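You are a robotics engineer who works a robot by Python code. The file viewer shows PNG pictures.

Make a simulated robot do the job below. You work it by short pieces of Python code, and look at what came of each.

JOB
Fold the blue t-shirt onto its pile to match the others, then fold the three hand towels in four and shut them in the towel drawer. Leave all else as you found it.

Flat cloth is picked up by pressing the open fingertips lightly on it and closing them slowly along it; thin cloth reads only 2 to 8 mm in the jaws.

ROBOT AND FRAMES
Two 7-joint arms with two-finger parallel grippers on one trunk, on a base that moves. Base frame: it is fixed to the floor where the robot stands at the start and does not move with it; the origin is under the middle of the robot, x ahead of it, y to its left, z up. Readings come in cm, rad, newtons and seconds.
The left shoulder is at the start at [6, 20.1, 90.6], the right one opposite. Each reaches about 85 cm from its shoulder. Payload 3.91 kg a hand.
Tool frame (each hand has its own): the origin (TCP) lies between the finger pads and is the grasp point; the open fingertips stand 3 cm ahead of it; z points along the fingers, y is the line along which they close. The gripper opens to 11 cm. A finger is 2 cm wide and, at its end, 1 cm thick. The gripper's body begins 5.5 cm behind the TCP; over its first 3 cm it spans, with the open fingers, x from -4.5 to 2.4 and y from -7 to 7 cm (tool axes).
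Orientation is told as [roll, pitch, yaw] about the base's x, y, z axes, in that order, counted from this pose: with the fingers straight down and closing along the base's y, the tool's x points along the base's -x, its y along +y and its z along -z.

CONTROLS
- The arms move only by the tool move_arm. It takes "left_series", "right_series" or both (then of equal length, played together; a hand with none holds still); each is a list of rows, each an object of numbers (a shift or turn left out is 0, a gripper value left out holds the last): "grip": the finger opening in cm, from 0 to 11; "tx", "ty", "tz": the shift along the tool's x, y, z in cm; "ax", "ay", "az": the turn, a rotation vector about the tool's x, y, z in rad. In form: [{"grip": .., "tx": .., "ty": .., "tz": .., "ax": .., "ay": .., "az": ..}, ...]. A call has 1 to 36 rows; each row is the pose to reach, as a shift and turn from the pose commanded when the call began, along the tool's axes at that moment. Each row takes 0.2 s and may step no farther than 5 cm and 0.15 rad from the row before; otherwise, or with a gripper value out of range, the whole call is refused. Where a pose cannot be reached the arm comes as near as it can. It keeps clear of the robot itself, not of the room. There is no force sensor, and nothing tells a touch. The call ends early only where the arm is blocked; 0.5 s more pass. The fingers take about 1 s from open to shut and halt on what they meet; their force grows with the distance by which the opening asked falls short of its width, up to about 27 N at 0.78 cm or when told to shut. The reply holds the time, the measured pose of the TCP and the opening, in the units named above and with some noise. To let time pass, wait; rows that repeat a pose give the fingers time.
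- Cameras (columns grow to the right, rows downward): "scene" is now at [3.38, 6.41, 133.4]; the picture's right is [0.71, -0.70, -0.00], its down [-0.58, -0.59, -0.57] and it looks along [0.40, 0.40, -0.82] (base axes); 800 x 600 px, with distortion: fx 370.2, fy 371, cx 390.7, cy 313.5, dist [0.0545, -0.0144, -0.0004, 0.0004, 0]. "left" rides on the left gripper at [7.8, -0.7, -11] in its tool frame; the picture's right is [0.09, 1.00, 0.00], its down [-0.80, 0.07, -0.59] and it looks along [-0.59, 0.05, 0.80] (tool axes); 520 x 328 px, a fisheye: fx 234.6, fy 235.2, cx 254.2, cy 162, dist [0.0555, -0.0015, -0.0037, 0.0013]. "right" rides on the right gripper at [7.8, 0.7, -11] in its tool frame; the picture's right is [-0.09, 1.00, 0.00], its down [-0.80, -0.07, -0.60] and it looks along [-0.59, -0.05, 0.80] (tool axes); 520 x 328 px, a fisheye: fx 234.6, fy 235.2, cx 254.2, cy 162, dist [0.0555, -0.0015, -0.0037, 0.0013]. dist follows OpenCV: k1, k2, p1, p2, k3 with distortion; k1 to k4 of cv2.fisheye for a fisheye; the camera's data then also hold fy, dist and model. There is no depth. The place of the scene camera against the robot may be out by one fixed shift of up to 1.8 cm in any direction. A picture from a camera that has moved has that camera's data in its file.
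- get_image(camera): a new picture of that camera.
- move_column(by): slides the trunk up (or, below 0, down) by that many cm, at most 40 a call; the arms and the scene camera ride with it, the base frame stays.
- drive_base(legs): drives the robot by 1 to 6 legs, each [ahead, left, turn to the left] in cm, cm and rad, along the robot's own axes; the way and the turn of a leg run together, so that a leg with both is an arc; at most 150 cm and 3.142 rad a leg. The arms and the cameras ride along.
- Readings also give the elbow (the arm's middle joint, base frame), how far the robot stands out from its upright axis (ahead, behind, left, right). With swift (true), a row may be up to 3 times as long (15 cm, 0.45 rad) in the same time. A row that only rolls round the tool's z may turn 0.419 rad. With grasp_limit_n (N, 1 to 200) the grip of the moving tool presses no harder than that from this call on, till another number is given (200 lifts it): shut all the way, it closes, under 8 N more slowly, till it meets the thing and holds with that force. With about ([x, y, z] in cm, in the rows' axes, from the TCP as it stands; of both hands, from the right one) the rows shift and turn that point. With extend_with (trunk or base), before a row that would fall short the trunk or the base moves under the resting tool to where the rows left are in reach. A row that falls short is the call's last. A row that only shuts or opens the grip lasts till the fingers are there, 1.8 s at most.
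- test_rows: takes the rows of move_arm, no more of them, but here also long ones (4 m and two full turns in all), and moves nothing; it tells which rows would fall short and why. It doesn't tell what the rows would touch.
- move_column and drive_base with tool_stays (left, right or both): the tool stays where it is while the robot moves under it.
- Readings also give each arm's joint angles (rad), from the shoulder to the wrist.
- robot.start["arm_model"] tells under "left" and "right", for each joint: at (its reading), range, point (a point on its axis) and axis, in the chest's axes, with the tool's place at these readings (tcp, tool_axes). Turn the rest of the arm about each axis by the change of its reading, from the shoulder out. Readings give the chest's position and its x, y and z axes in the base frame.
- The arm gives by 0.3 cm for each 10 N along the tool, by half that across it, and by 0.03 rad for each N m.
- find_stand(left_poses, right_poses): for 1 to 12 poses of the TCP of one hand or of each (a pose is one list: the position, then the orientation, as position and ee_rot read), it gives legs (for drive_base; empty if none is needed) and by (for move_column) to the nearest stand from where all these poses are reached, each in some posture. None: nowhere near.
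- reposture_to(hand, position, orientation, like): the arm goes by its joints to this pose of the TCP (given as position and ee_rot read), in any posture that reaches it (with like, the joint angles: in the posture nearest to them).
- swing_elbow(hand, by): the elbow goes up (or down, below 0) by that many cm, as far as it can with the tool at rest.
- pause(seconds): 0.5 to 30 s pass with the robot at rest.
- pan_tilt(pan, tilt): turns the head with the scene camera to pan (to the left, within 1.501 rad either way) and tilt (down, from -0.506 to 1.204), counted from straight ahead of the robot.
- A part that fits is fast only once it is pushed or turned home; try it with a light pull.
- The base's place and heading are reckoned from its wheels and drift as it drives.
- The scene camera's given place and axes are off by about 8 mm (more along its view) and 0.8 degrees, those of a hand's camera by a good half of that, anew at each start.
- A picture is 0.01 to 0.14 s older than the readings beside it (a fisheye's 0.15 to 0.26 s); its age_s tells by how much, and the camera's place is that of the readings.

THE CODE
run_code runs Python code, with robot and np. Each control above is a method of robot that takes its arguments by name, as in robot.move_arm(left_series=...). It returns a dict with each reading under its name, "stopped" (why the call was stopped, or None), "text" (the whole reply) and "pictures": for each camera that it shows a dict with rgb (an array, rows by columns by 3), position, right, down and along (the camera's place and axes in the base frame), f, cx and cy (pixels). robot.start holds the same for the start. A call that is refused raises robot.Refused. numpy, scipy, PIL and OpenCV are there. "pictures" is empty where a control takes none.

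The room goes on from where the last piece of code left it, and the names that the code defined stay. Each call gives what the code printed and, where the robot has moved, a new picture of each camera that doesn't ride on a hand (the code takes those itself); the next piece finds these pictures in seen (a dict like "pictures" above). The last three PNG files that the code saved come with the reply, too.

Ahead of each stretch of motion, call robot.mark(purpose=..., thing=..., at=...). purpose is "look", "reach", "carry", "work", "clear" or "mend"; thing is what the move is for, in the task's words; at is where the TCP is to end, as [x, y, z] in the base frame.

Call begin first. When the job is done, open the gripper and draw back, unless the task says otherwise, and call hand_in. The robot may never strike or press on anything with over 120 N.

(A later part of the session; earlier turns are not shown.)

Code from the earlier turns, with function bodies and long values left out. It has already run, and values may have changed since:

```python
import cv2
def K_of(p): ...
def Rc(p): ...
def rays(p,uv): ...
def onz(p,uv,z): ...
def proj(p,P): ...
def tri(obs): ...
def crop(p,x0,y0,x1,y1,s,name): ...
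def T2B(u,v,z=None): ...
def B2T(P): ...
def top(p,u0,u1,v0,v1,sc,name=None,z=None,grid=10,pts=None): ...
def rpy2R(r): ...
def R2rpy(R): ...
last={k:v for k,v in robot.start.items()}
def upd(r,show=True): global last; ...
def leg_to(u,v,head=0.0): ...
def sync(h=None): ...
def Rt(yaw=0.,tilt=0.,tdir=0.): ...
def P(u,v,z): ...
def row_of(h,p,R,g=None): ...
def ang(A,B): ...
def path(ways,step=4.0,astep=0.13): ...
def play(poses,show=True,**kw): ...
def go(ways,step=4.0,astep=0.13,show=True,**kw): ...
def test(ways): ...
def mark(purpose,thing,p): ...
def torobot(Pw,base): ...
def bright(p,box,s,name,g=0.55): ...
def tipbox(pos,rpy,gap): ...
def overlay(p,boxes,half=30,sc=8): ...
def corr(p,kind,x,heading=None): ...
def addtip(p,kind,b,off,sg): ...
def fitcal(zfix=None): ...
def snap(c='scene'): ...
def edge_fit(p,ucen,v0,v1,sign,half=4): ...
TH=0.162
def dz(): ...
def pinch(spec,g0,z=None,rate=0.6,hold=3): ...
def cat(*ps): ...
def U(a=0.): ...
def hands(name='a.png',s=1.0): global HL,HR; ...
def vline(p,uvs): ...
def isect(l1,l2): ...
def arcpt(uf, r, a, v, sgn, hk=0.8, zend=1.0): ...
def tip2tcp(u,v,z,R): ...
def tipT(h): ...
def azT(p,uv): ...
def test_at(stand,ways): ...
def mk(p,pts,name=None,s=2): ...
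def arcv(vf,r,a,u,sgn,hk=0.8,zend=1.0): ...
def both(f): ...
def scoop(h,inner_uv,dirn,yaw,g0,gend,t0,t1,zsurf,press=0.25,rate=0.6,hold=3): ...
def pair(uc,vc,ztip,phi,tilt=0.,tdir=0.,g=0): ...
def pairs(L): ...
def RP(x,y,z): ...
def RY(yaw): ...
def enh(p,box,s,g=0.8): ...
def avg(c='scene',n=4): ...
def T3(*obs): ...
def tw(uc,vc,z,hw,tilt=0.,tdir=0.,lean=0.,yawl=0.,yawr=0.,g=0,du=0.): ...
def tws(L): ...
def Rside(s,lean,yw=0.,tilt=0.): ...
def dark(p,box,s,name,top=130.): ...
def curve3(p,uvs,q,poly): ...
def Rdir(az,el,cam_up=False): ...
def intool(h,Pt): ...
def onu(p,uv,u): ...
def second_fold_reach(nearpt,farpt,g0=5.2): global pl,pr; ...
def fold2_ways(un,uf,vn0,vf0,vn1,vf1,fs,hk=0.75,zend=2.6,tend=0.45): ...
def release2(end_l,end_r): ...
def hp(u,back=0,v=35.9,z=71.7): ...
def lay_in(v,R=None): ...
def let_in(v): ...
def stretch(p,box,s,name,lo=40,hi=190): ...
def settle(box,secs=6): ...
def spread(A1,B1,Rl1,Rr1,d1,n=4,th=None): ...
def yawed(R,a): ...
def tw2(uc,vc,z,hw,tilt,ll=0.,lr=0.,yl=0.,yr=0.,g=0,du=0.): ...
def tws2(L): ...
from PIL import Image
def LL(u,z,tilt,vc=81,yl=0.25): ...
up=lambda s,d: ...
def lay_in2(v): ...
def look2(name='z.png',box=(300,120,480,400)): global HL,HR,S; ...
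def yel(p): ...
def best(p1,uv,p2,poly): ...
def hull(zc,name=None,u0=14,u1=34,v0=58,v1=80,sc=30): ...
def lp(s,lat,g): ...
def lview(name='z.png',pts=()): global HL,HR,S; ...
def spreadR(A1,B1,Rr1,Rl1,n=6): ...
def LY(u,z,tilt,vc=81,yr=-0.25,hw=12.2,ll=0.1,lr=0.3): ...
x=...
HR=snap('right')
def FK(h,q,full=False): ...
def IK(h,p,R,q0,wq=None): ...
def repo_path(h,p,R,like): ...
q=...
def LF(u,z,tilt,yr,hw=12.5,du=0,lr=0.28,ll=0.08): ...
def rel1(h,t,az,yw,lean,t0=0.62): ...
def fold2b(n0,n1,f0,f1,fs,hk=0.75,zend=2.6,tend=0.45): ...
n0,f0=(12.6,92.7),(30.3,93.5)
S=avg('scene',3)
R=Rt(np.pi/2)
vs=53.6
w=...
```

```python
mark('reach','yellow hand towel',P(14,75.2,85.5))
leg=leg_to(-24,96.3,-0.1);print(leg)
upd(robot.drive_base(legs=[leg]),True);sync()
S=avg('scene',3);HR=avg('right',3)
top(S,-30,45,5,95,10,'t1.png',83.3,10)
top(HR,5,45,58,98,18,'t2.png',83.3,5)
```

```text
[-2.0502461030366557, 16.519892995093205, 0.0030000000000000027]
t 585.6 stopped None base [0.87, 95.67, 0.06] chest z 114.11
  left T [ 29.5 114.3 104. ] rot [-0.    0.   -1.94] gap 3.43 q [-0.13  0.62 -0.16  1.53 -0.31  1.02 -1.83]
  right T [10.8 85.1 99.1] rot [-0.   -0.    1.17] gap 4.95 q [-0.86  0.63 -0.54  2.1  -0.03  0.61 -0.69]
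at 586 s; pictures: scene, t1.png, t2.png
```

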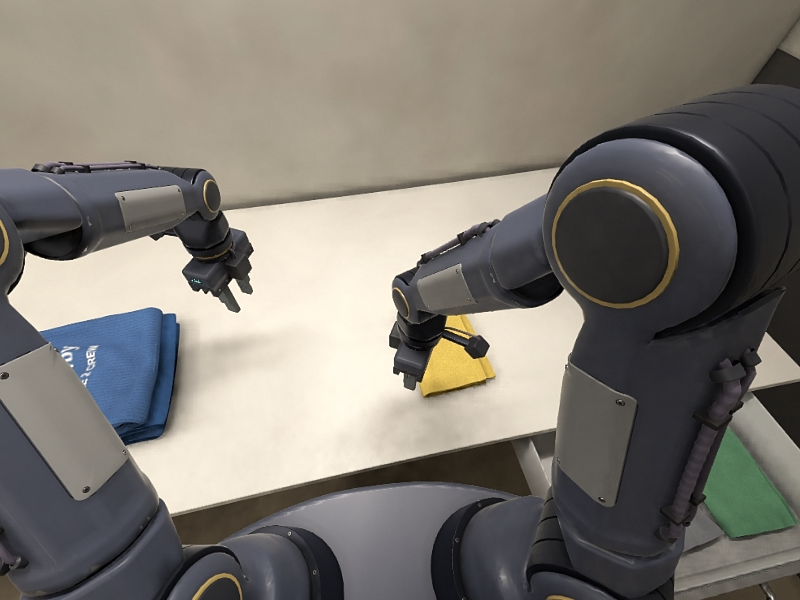

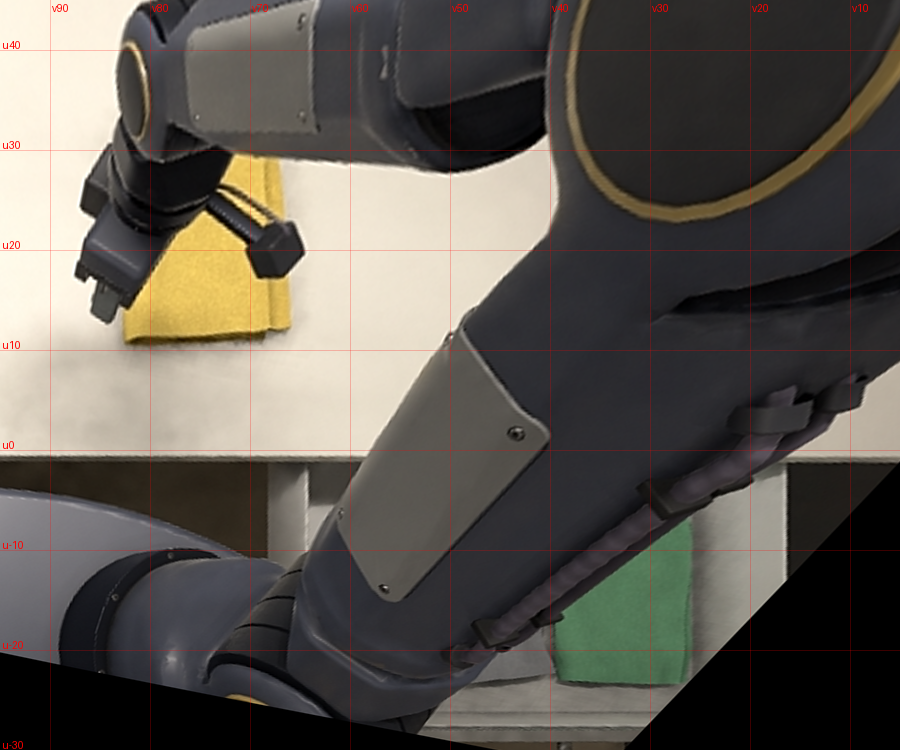

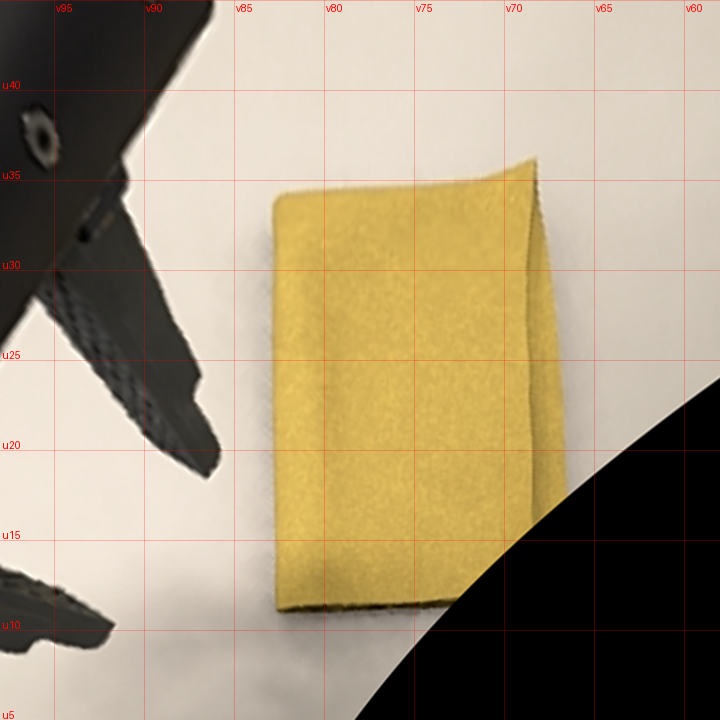

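```python
st,rows=scoop('right',(16.3,75.3),0,np.pi/2,6.3,2.0,0.2,0.3,82.2)
w={'right':[(st[0]+[0,0,4.0],st[1],6.3)]}
print(test({'right':w['right']+[(st[0],st[1],6.3),rows[-1]]}))
r=go(w,step=3)
HR=avg('right',3)
top(HR,5,30,60,90,26,'t1.png',82.5,5)
```

```text
every row is in reach
t 587.7 stopped None base [0.87, 95.65, 0.06] chest z 114.22
  left T [ 29.6 114.2 104.1] rot [-0.    0.   -1.94] gap 3.43 q [-0.13  0.61 -0.16  1.53 -0.31  1.02 -1.83]
  right T [12.5 75.3 89.6] rot [-0.2  -0.    1.74] gap 6.29 q [-0.43  0.78 -0.48  2.23 -0.39  0.02 -1.21]
at 588 s; pictures: scene, t1.png
```

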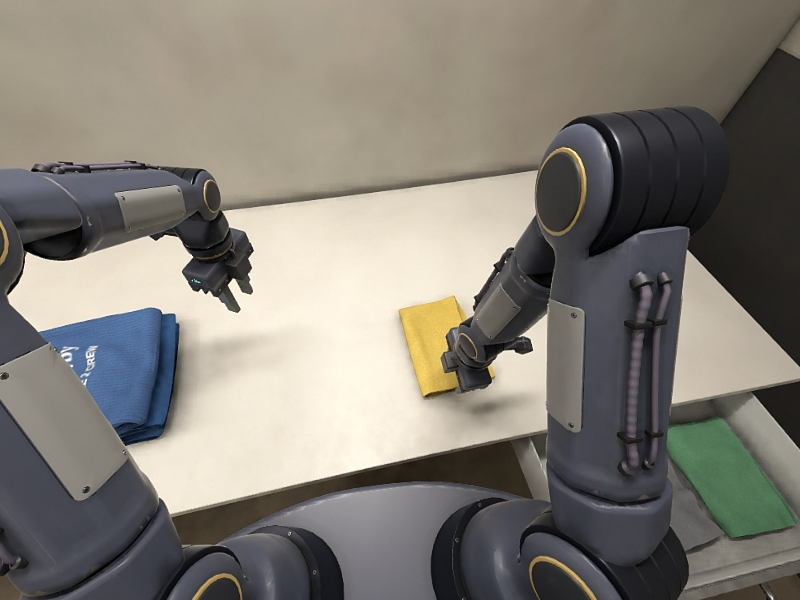

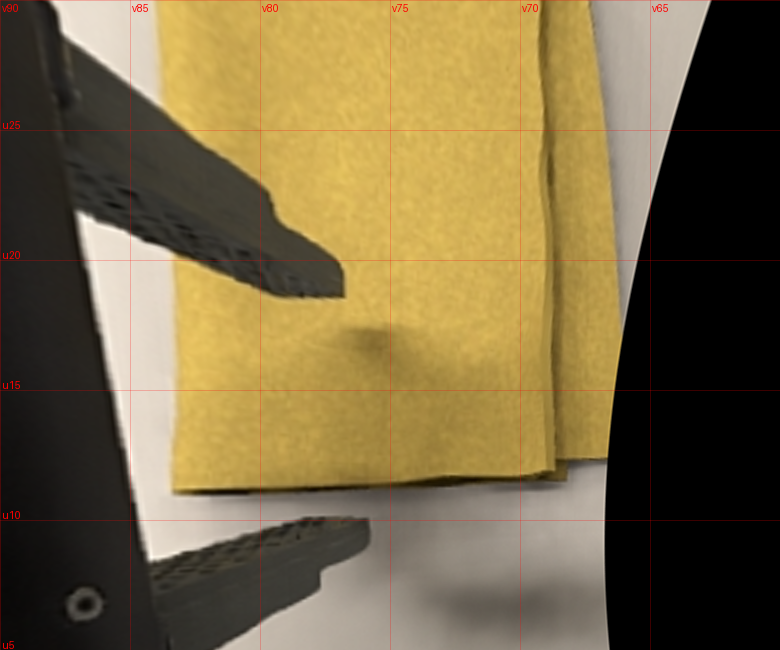

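```python
st,rows=scoop('right',(16.6,75.3),0,np.pi/2,6.3,2.0,0.2,0.3,82.2)
r=go({'right':[(st[0],st[1],6.3)]},step=1.4,show=False)
r=play({'right':rows})
HR=snap('right');enh(HR,(100,0,420,240),4,0.8).save('h.png')
```

```text
t 591.7 stopped None base [0.87, 95.65, 0.06] chest z 114.2
  left T [ 29.6 114.2 104.1] rot [-0.    0.   -1.94] gap 3.43 q [-0.13  0.62 -0.16  1.53 -0.31  1.02 -1.83]
  right T [14.8 75.1 85.8] rot [-0.31  0.    1.74] gap 1.29 q [-0.43  0.96 -0.54  2.18 -0.36 -0.22 -1.2 ]
at 592 s; pictures: scene, h.png
```

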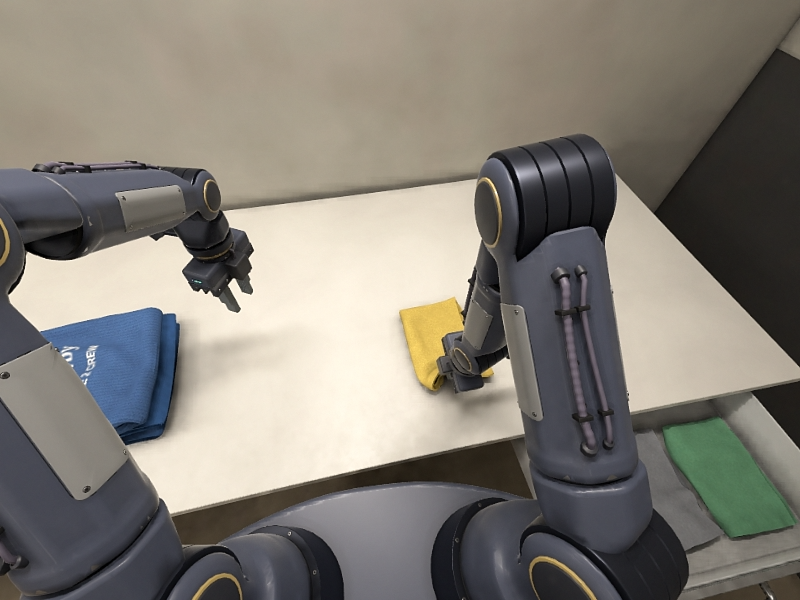

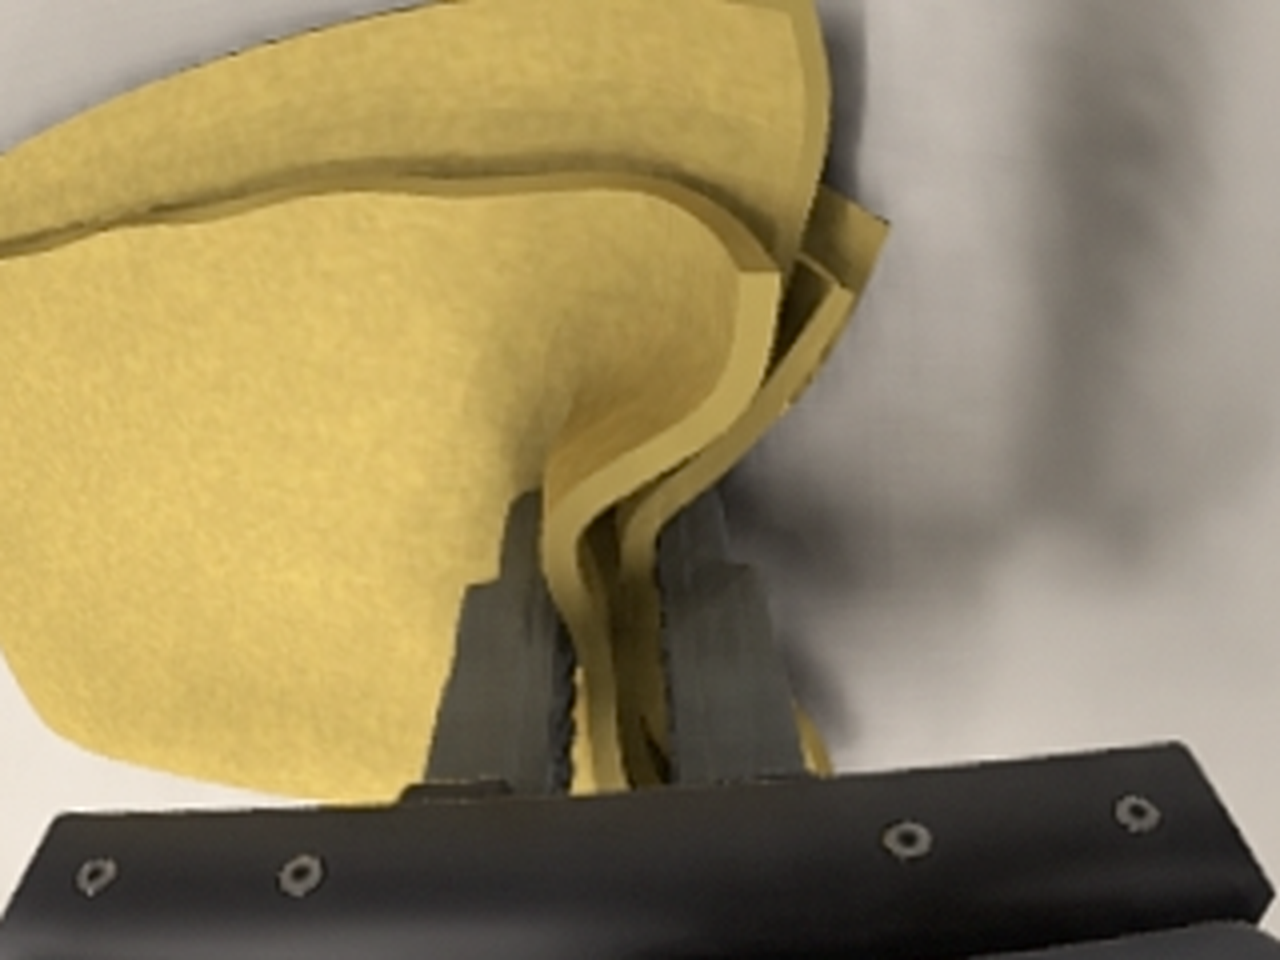

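```python
R=Rt(np.pi/2);vs=53.7
w={'right':[(tip2tcp(17.3,75.3,90,Rt(np.pi/2,0.15,0)),Rt(np.pi/2,0.15,0),0),(tip2tcp(20.3,75.2,99,R),R,0),(tip2tcp(19.3,73,105,R),R,0)]}
w2={'right':[(P(6,61,108),R,0),(P(-4,55,106),R,0),(P(-6.5,vs,101),R,0),(P(-6.5,vs,95),R,0)]}
print(test({'right':w['right']+w2['right']+lay_in2(vs)['right']}))
mark('carry','yellow hand towel',tip2tcp(-19.3,vs,71.2,R))
r=go(w,step=[1.6,2.3,2.3])
hands('h.png')
S=snap('scene');enh(S,(380,240,560,420),5,0.9).save('z.png')
```

```text
every row is in reach
t 594.9 stopped None base [0.87, 95.65, 0.06] chest z 114.04
  left T [ 29.6 114.1 104.1] rot [-0.    0.   -1.94] gap 3.43 q [-0.13  0.62 -0.16  1.53 -0.31  1.02 -1.83]
  right T [ 19.4  72.7 108. ] rot [-0.01  0.    1.73] gap 1.05 q [-0.34  0.44 -0.25  1.74 -0.29  1.02 -1.41]
at 596 s; pictures: scene, h.png, z.png
```

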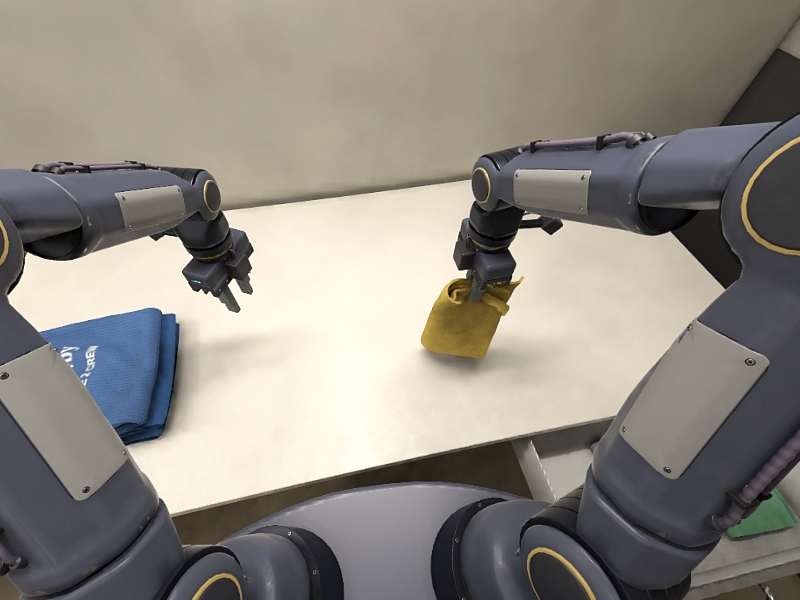

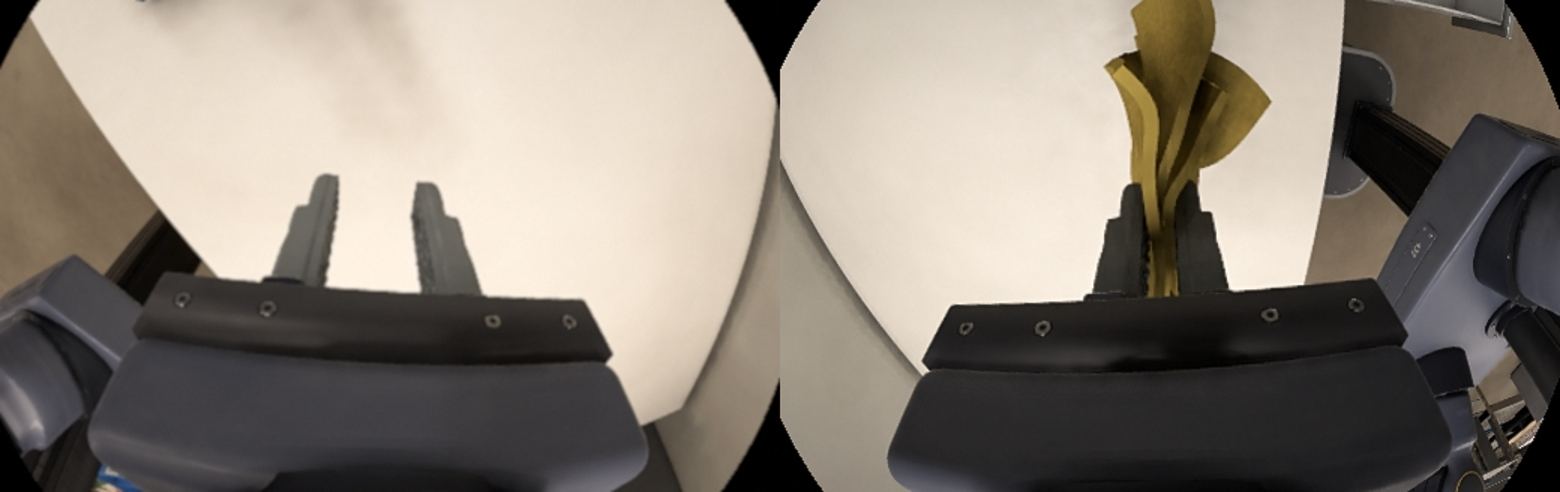

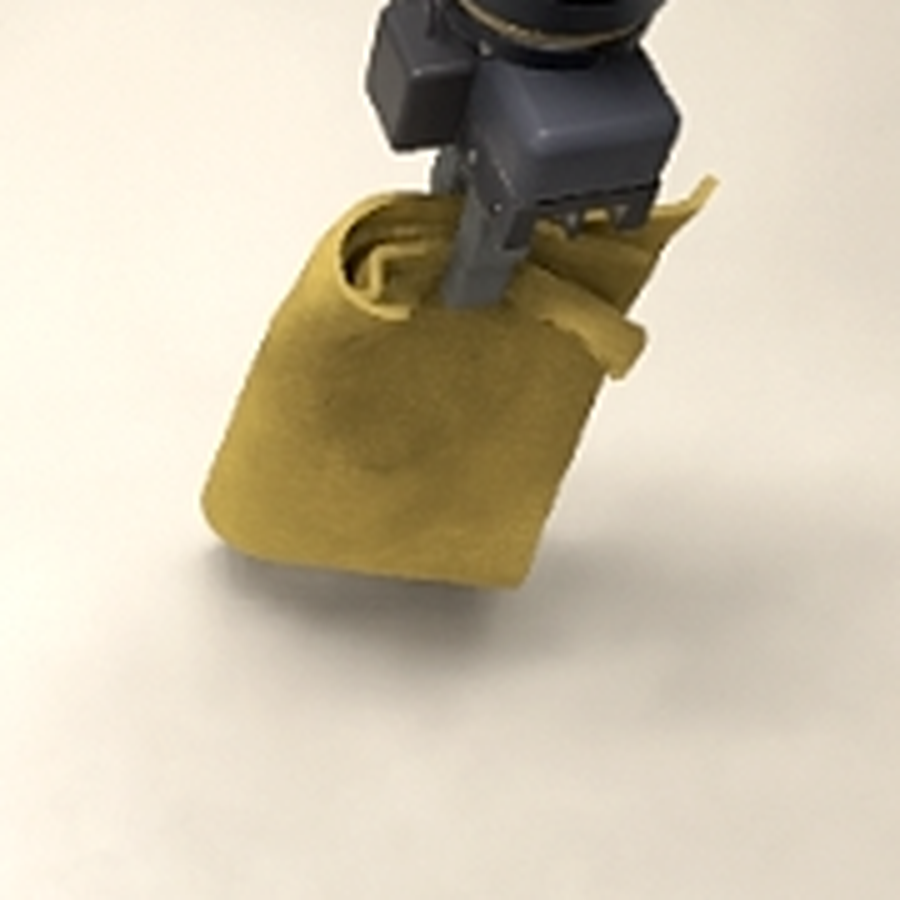

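```python
r=go(w2,step=[3.2,3,2.2,2])
hands('h.png');S=snap('scene');enh(S,(480,340,800,600),4,0.7).save('z.png')
top(HR,-32,4,25,70,18,'t1.png',67.2,5)
```

```text
t 602.1 stopped None base [0.87, 95.65, 0.06] chest z 114.14
  left T [ 29.7 114.1 104.2] rot [-0.    0.   -1.94] gap 3.43 q [-0.13  0.62 -0.16  1.53 -0.31  1.02 -1.83]
  right T [-6.4 53.4 94.9] rot [-0.   -0.    1.74] gap 1.05 q [ 0.28  0.22 -0.67  2.31 -0.19  0.38 -2.42]
at 603 s; pictures: scene, h.png, z.png, t1.png
```

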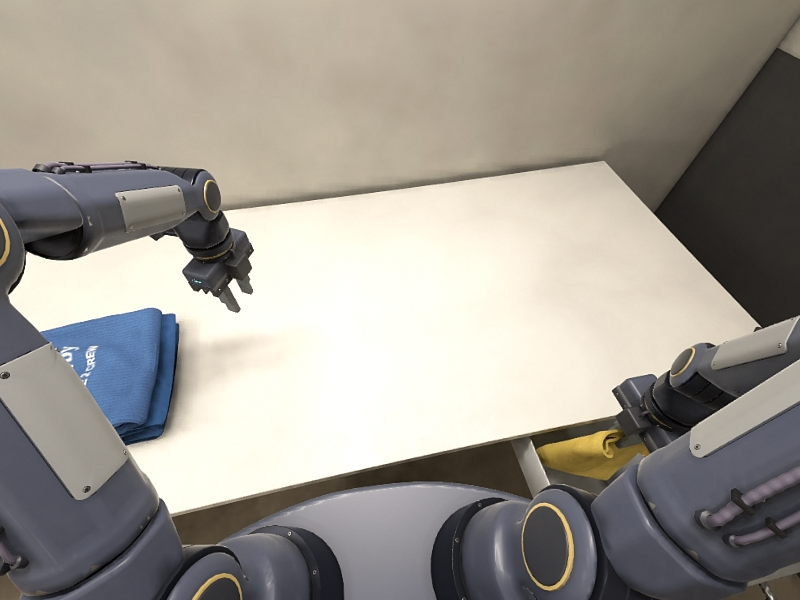

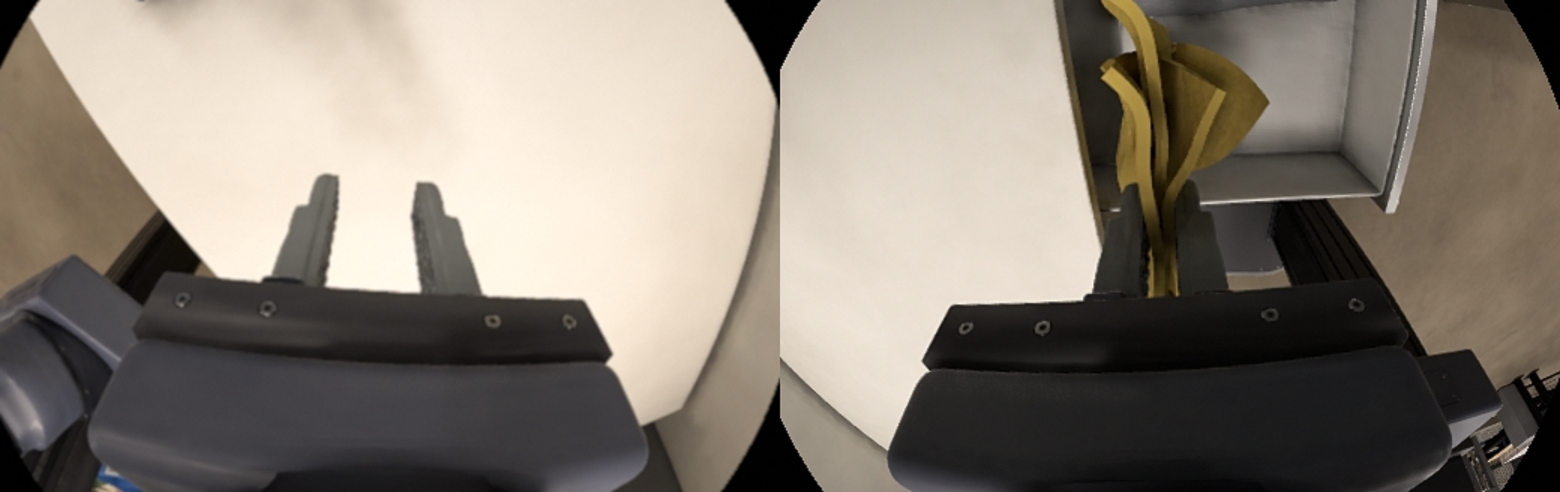

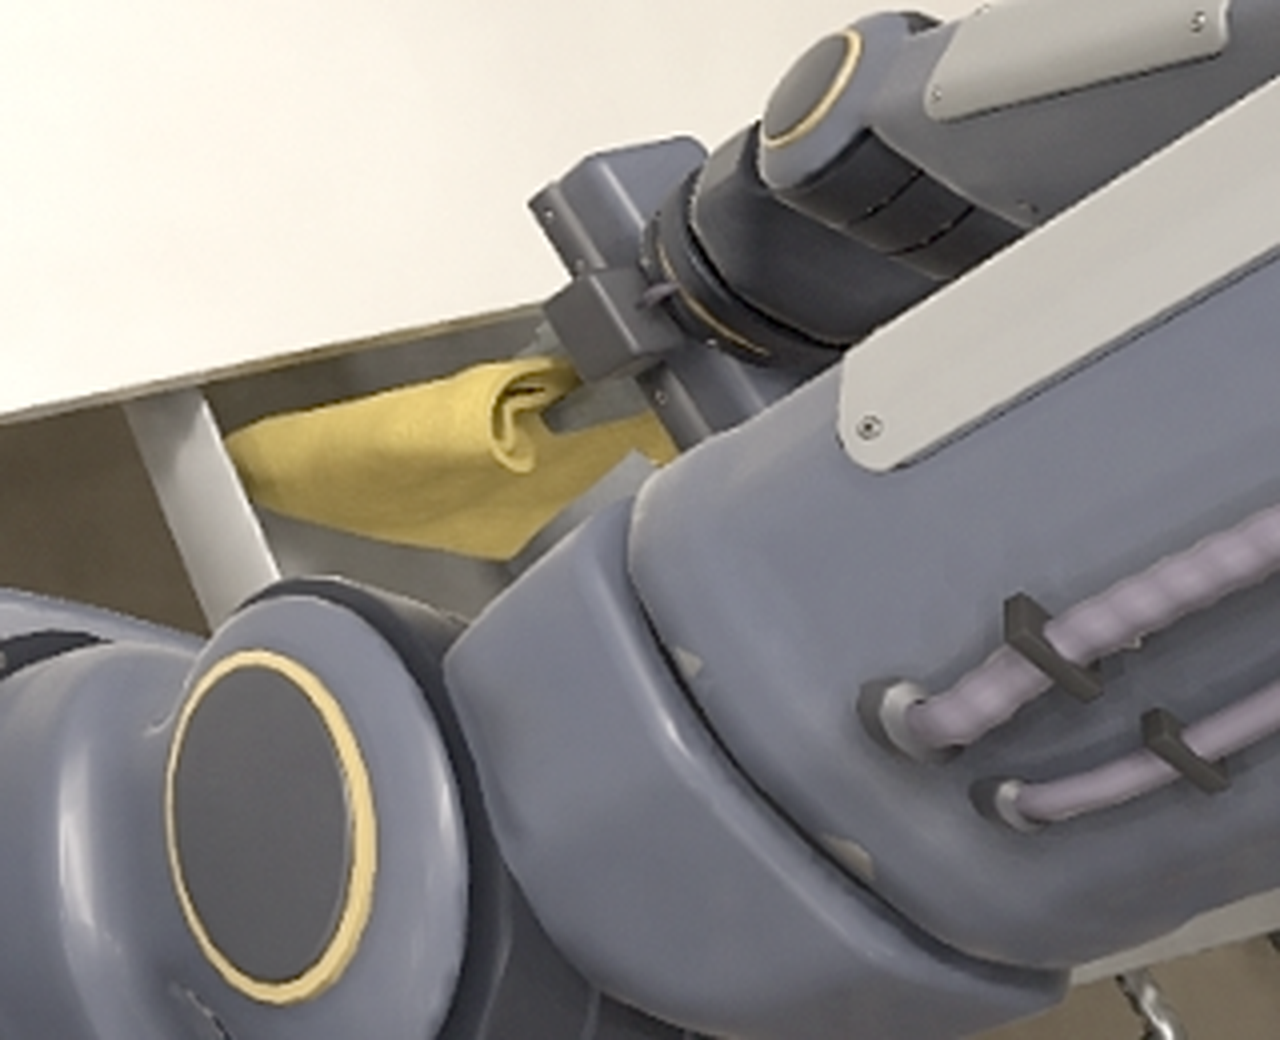

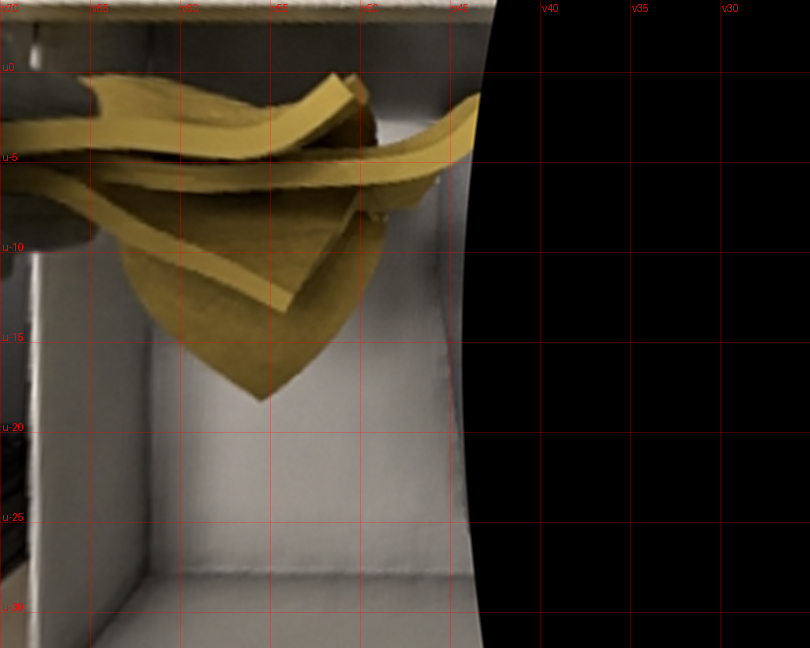

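```python
w=lay_in2(vs);print(test({'right':w['right']+let_in(vs)['right']}))
r=go(w,step=[2,1.3,1.6,1.6,1.3])
HR=snap('right');enh(HR,(40,0,480,240),3.3,0.7).save('h.png')
```

```text
every row is in reach
t 610.0 stopped None base [0.87, 95.65, 0.06] chest z 114.17
  left T [ 29.7 114.  104.2] rot [-0.    0.   -1.94] gap 3.43 q [-0.13  0.62 -0.16  1.53 -0.31  1.02 -1.83]
  right T [-19.4  53.5  74.1] rot [-0.   -0.    1.74] gap 1.04 q [ 1.21  0.94 -0.27  2.2  -0.42 -0.35 -2.59]
at 610 s; pictures: scene, h.png
```

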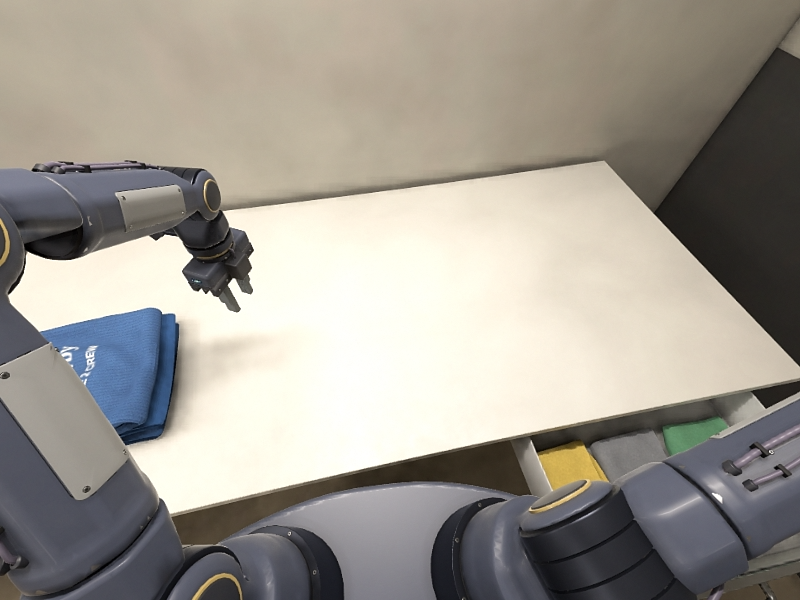

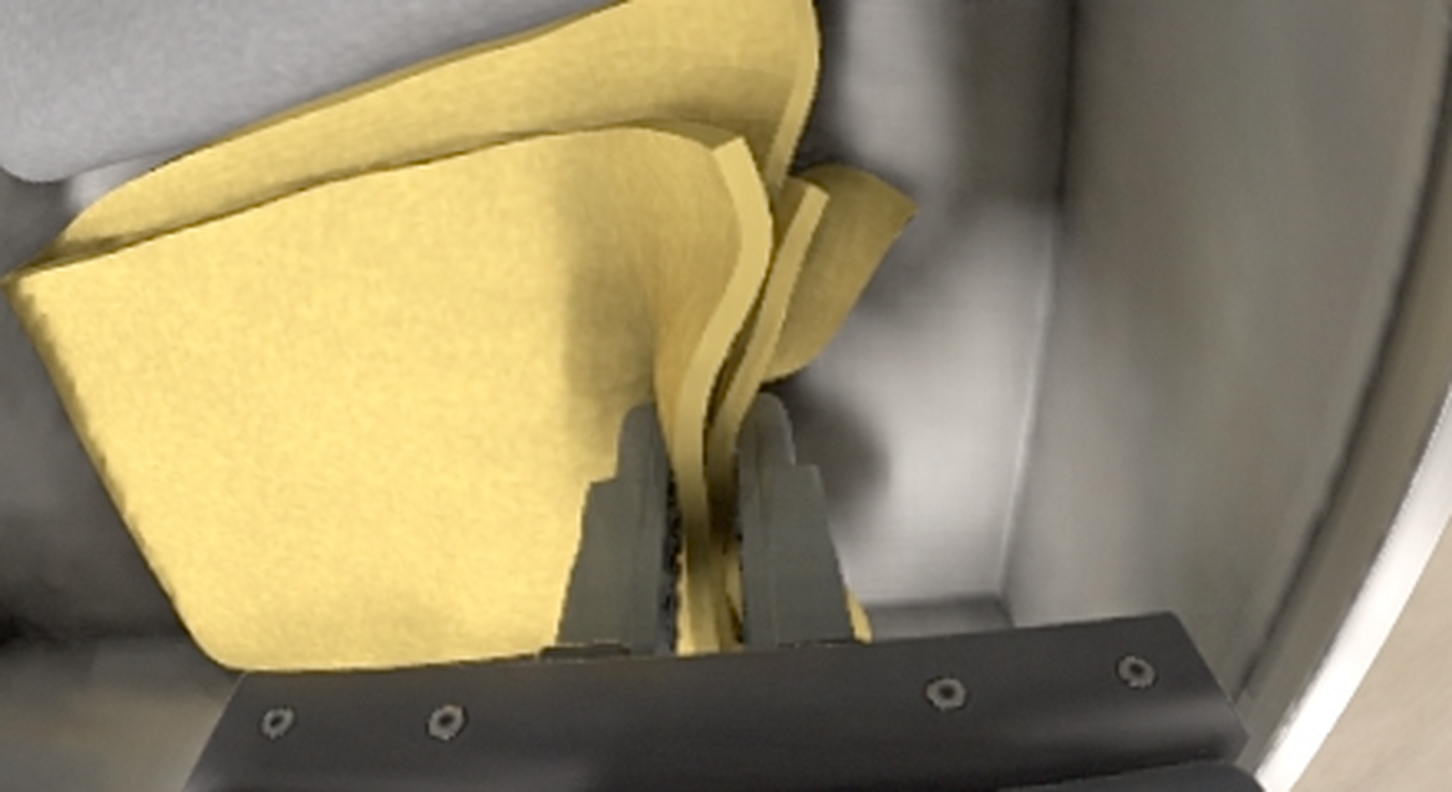

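```python
w=let_in(vs)
w['right'][-1]=(tip2tcp(-22,vs-4,86,R),R,3.5)
print(test(w))
mark('clear','yellow hand towel',w['right'][-1][0])
r=go(w,step=[0.3,0.45,0.6,1.3,3])
HR=avg('right',4);enh(HR,(40,0,480,240),3.3,0.7).save('h.png')
top(HR,-32,4,25,70,20,'t1.png',68.5,5)
```

```text
every row is in reach
t 613.6 stopped None base [0.87, 95.65, 0.06] chest z 114.17
  left T [ 29.7 114.1 104.1] rot [-0.    0.   -1.94] gap 3.43 q [-0.13  0.62 -0.16  1.53 -0.31  1.02 -1.83]
  right T [-21.9  49.4  89.1] rot [-0.   -0.    1.74] gap 3.49 q [ 1.85  0.36  0.35  2.29 -0.68  0.21 -2.57]
at 614 s; pictures: scene, h.png, t1.png
```

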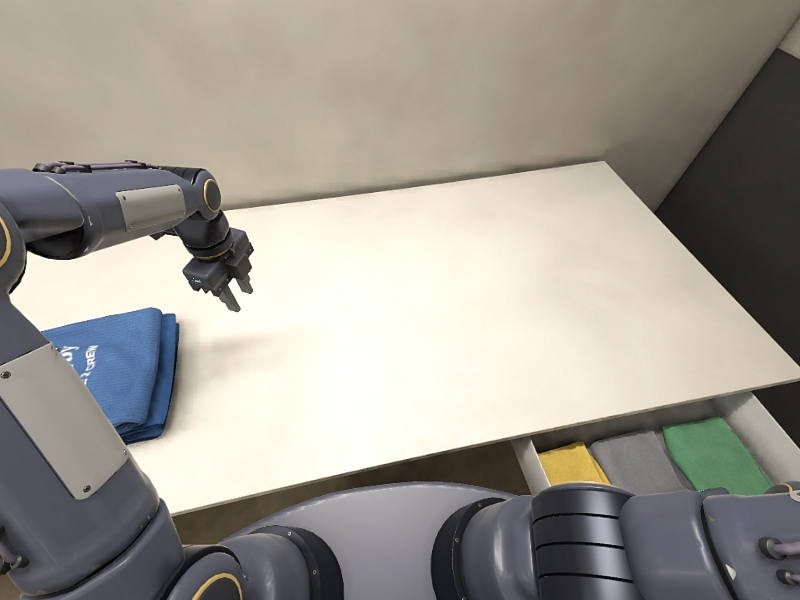

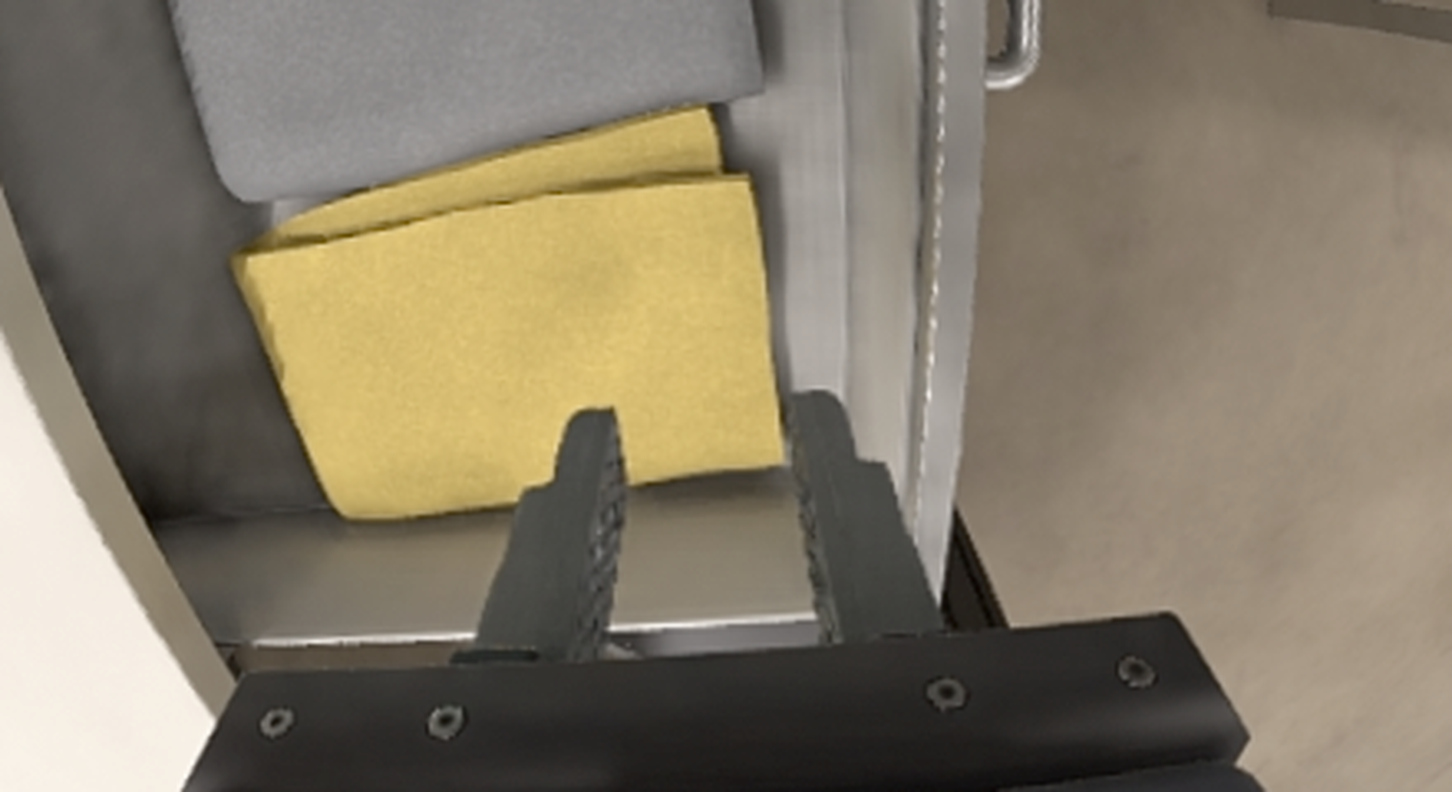

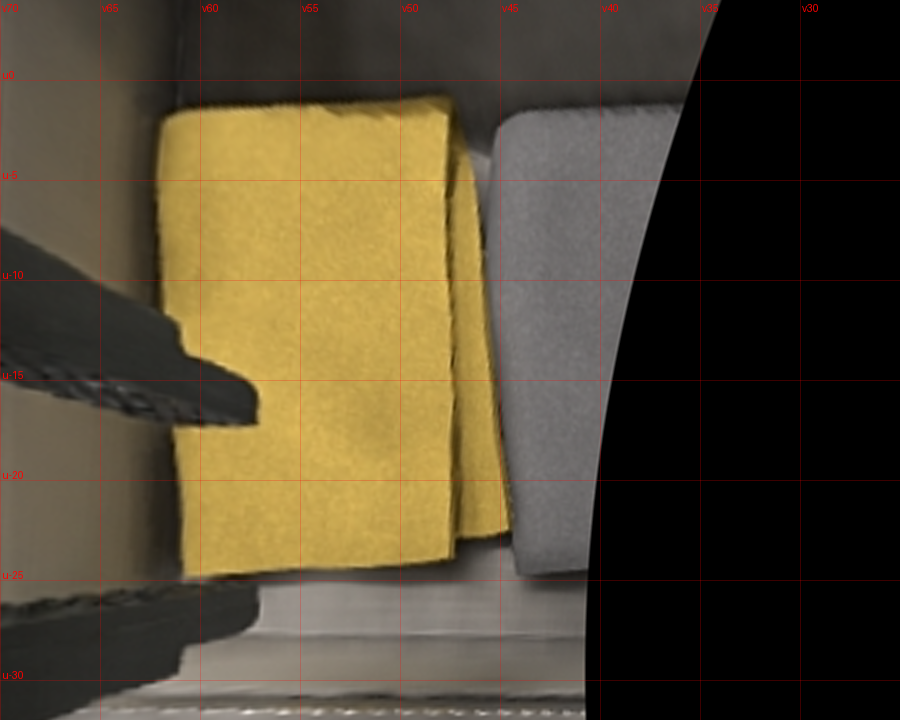

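```python
HZ1=avg('right',24)
t=top(HZ1,-28,0,40,64,40,None,68.6).astype(float)
g=cv2.GaussianBlur(t[...,0]+t[...,1],(0,0),6)
m=np.median(g[400:900,200:600]);im=np.clip((g-m+35)/60,0,1)*255
Image.fromarray(np.hstack([np.repeat(im[...,None],3,2),np.clip((t/220)**0.7*255,0,255)]).astype(np.uint8)).resize((1536,896)).save('z.png')
a=HZ1['rgb'].astype(float);im=np.clip((a-10)/(200-10),0,1)**0.7*255
Image.fromarray(im.astype(np.uint8)).crop((235,20,305,100)).resize((70*13,80*13),Image.BICUBIC).save('h.png')
```

```text
at 614 s; pictures: z.png, h.png
```

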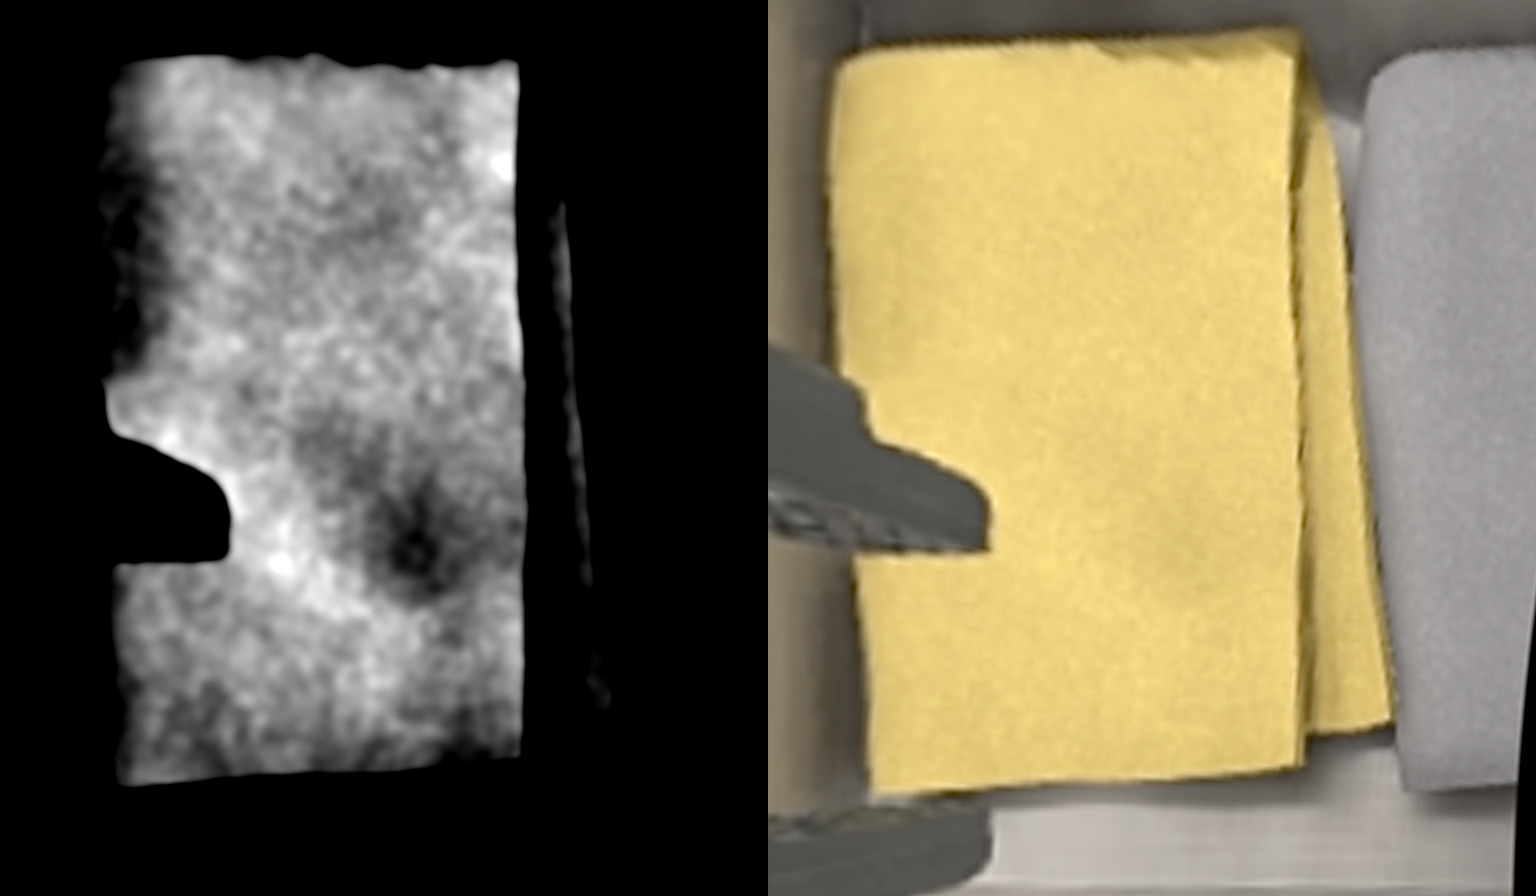

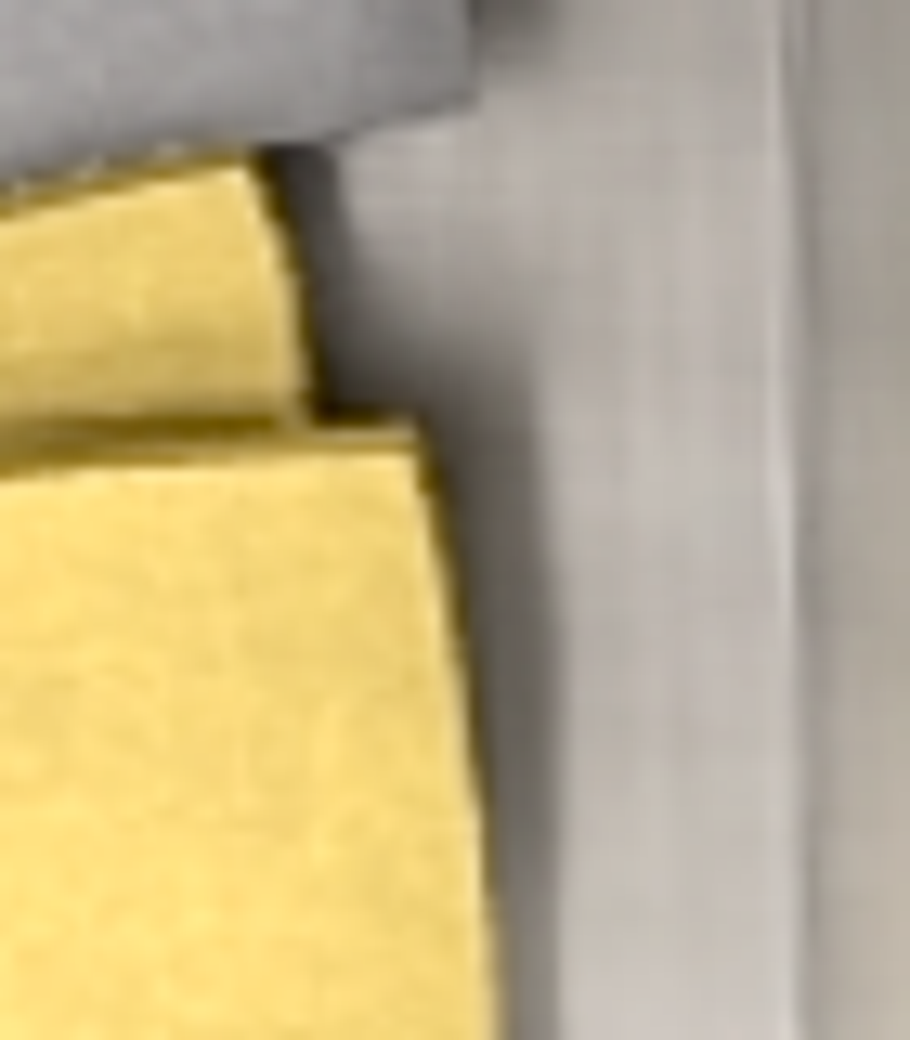

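```python
Rv=Rt(np.pi/2,0.45,0)
w={'right':[(P(-27.3,47,84),Rv,3.5)]}
print(test(w))
mark('look','yellow hand towel',w['right'][-1][0])
r=go(w,step=2)
HZ2=avg('right',24);print(B2T(HZ2['position']))
q=proj(HZ2,T2B(np.array([-24.,-24.,-24]),np.array([38,47.,60]),68));print(q)
a=HZ2['rgb'].astype(float);im=np.clip((a-5)/(200-5),0,1)**0.6*255
x=int(q[1,0])
Image.fromarray(im.astype(np.uint8)).crop((x-50,0,x+40,170)).rotate(-90,expand=True).resize((170*9,90*9),Image.BICUBIC).save('h.png')
top(HZ2,-29,-15,25,64,38,'t1.png',68,0)
```

```text
right hand would fall short: row 1 (row 1: joint 1, 7 at its end (1 is at the shoulder); short by 4.9 cm and 0.297 rad; another posture of the arm reaches the last pose; with extend_with the robot looks for a place from which the rows are in reach)
OFF right 4.78
time: 614.5
left_position: [51.34, 121.49, 104.13]
left_ee_rot: [-0.004, 0.003, -1.936]
left_finger_gap: 3.43
left_joint angles: [-0.134, 0.62, -0.161, 1.527, -0.309, 1.025, -1.829]
left_elbow: [24.8, 124.02, 140.96]
right_position: [9.15, 48.01, 86.95]
right_ee_rot: [-0.165, 0.003, 1.74]
right_finger_gap: 3.49
right_joint angles: [2.257, 0.522, 0.639, 2.215, -0.443, 0.201, -3.016]
right_elbow: [-0.99, 52.82, 137.41]
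right hand out of reach, approached as far as the arm can: row 2 (row 2: joint 1, 7 at its end (1 is at the shoulder); short by 1.0 cm and 0.052 rad)
right joints allow a turn about the tool's z of: [6.283, 0.0]
trunk travel left (down, up): [-58.6, 0.4]
robot x, y, heading: [0.87, 95.65, 0.06]
stands out: [57.9, 28.7, 33.1, 58.3]
chest position: [1.1, 95.41, 114.2]
chest axes: [[0.9981, 0.0623, -0.0012], [-0.0623, 0.9981, 0.0006], [0.0013, -0.0006, 1.0]]
head pan, tilt: [-0.099, 0.949]
t 614.5 stopped None base [0.87, 95.65, 0.06] chest z 114.2
  left T [ 29.7 114.1 104.1] rot [-0.    0.   -1.94] gap 3.43 q [-0.13  0.62 -0.16  1.53 -0.31  1.02 -1.83]
  right T [-23.8  48.4  87. ] rot [-0.16  0.    1.74] gap 3.49 q [ 2.26  0.52  0.64  2.22 -0.44  0.2  -3.02]
Traceback (most recent call last):
  File "code185", line 5, in <module>
    r=go(w,step=2)
  File "code6", line 57, in go
    def go(ways,step=4.0,astep=0.13,show=True,**kw): return play(path(ways,step,astep),show,**kw)
                                                            ~~~~^^^^^^^^^^^^^^^^^^^^^^^^^^^^^^^^^
  File "code6", line 54, in play
    print(r['text']); sync(); upd(r); raise RuntimeError('move fell short')
                                      ^^^^^^^^^^^^^^^^^^^^^^^^^^^^^^^^^^^^^
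RuntimeError: move fell short
at 614 s; pictures: scene
```

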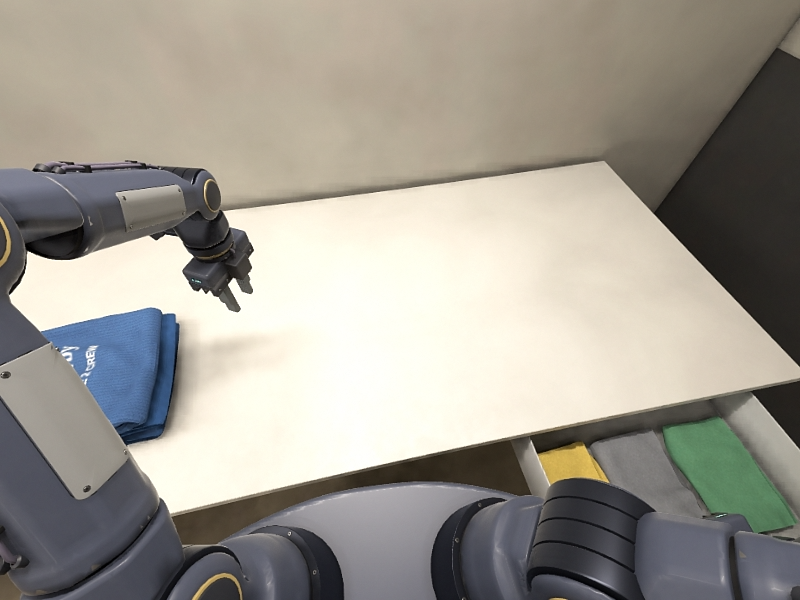

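```python
def sgo(w,**kw):
    t=test(w)
    if t!='every row is in reach': print('NOT RUN:',t);return None
    return go(w,**kw)
HZ2=avg('right',24);print(B2T(HZ2['position']))
q=proj(HZ2,T2B(np.array([-24.,-24.,-24]),np.array([38,47.,60]),68));print(q)
a=HZ2['rgb'].astype(float);im=np.clip((a-5)/(200-5),0,1)**0.6*255
x=int(q[1,0])
Image.fromarray(im.astype(np.uint8)).crop((x-50,0,x+40,170)).rotate(90,expand=True).resize((170*9,90*9),Image.BICUBIC).save('h.png')
S=avg('scene',12);enh(S,(520,400,800,600),5.5,0.7).save('z.png')
```

```text
[-26.09011776  40.68994308  97.56006289]
[[276.00614279 -14.46391218]
 [279.81783555  60.14177688]
 [282.17648835 147.86162672]]
at 614 s; pictures: h.png, z.png
```

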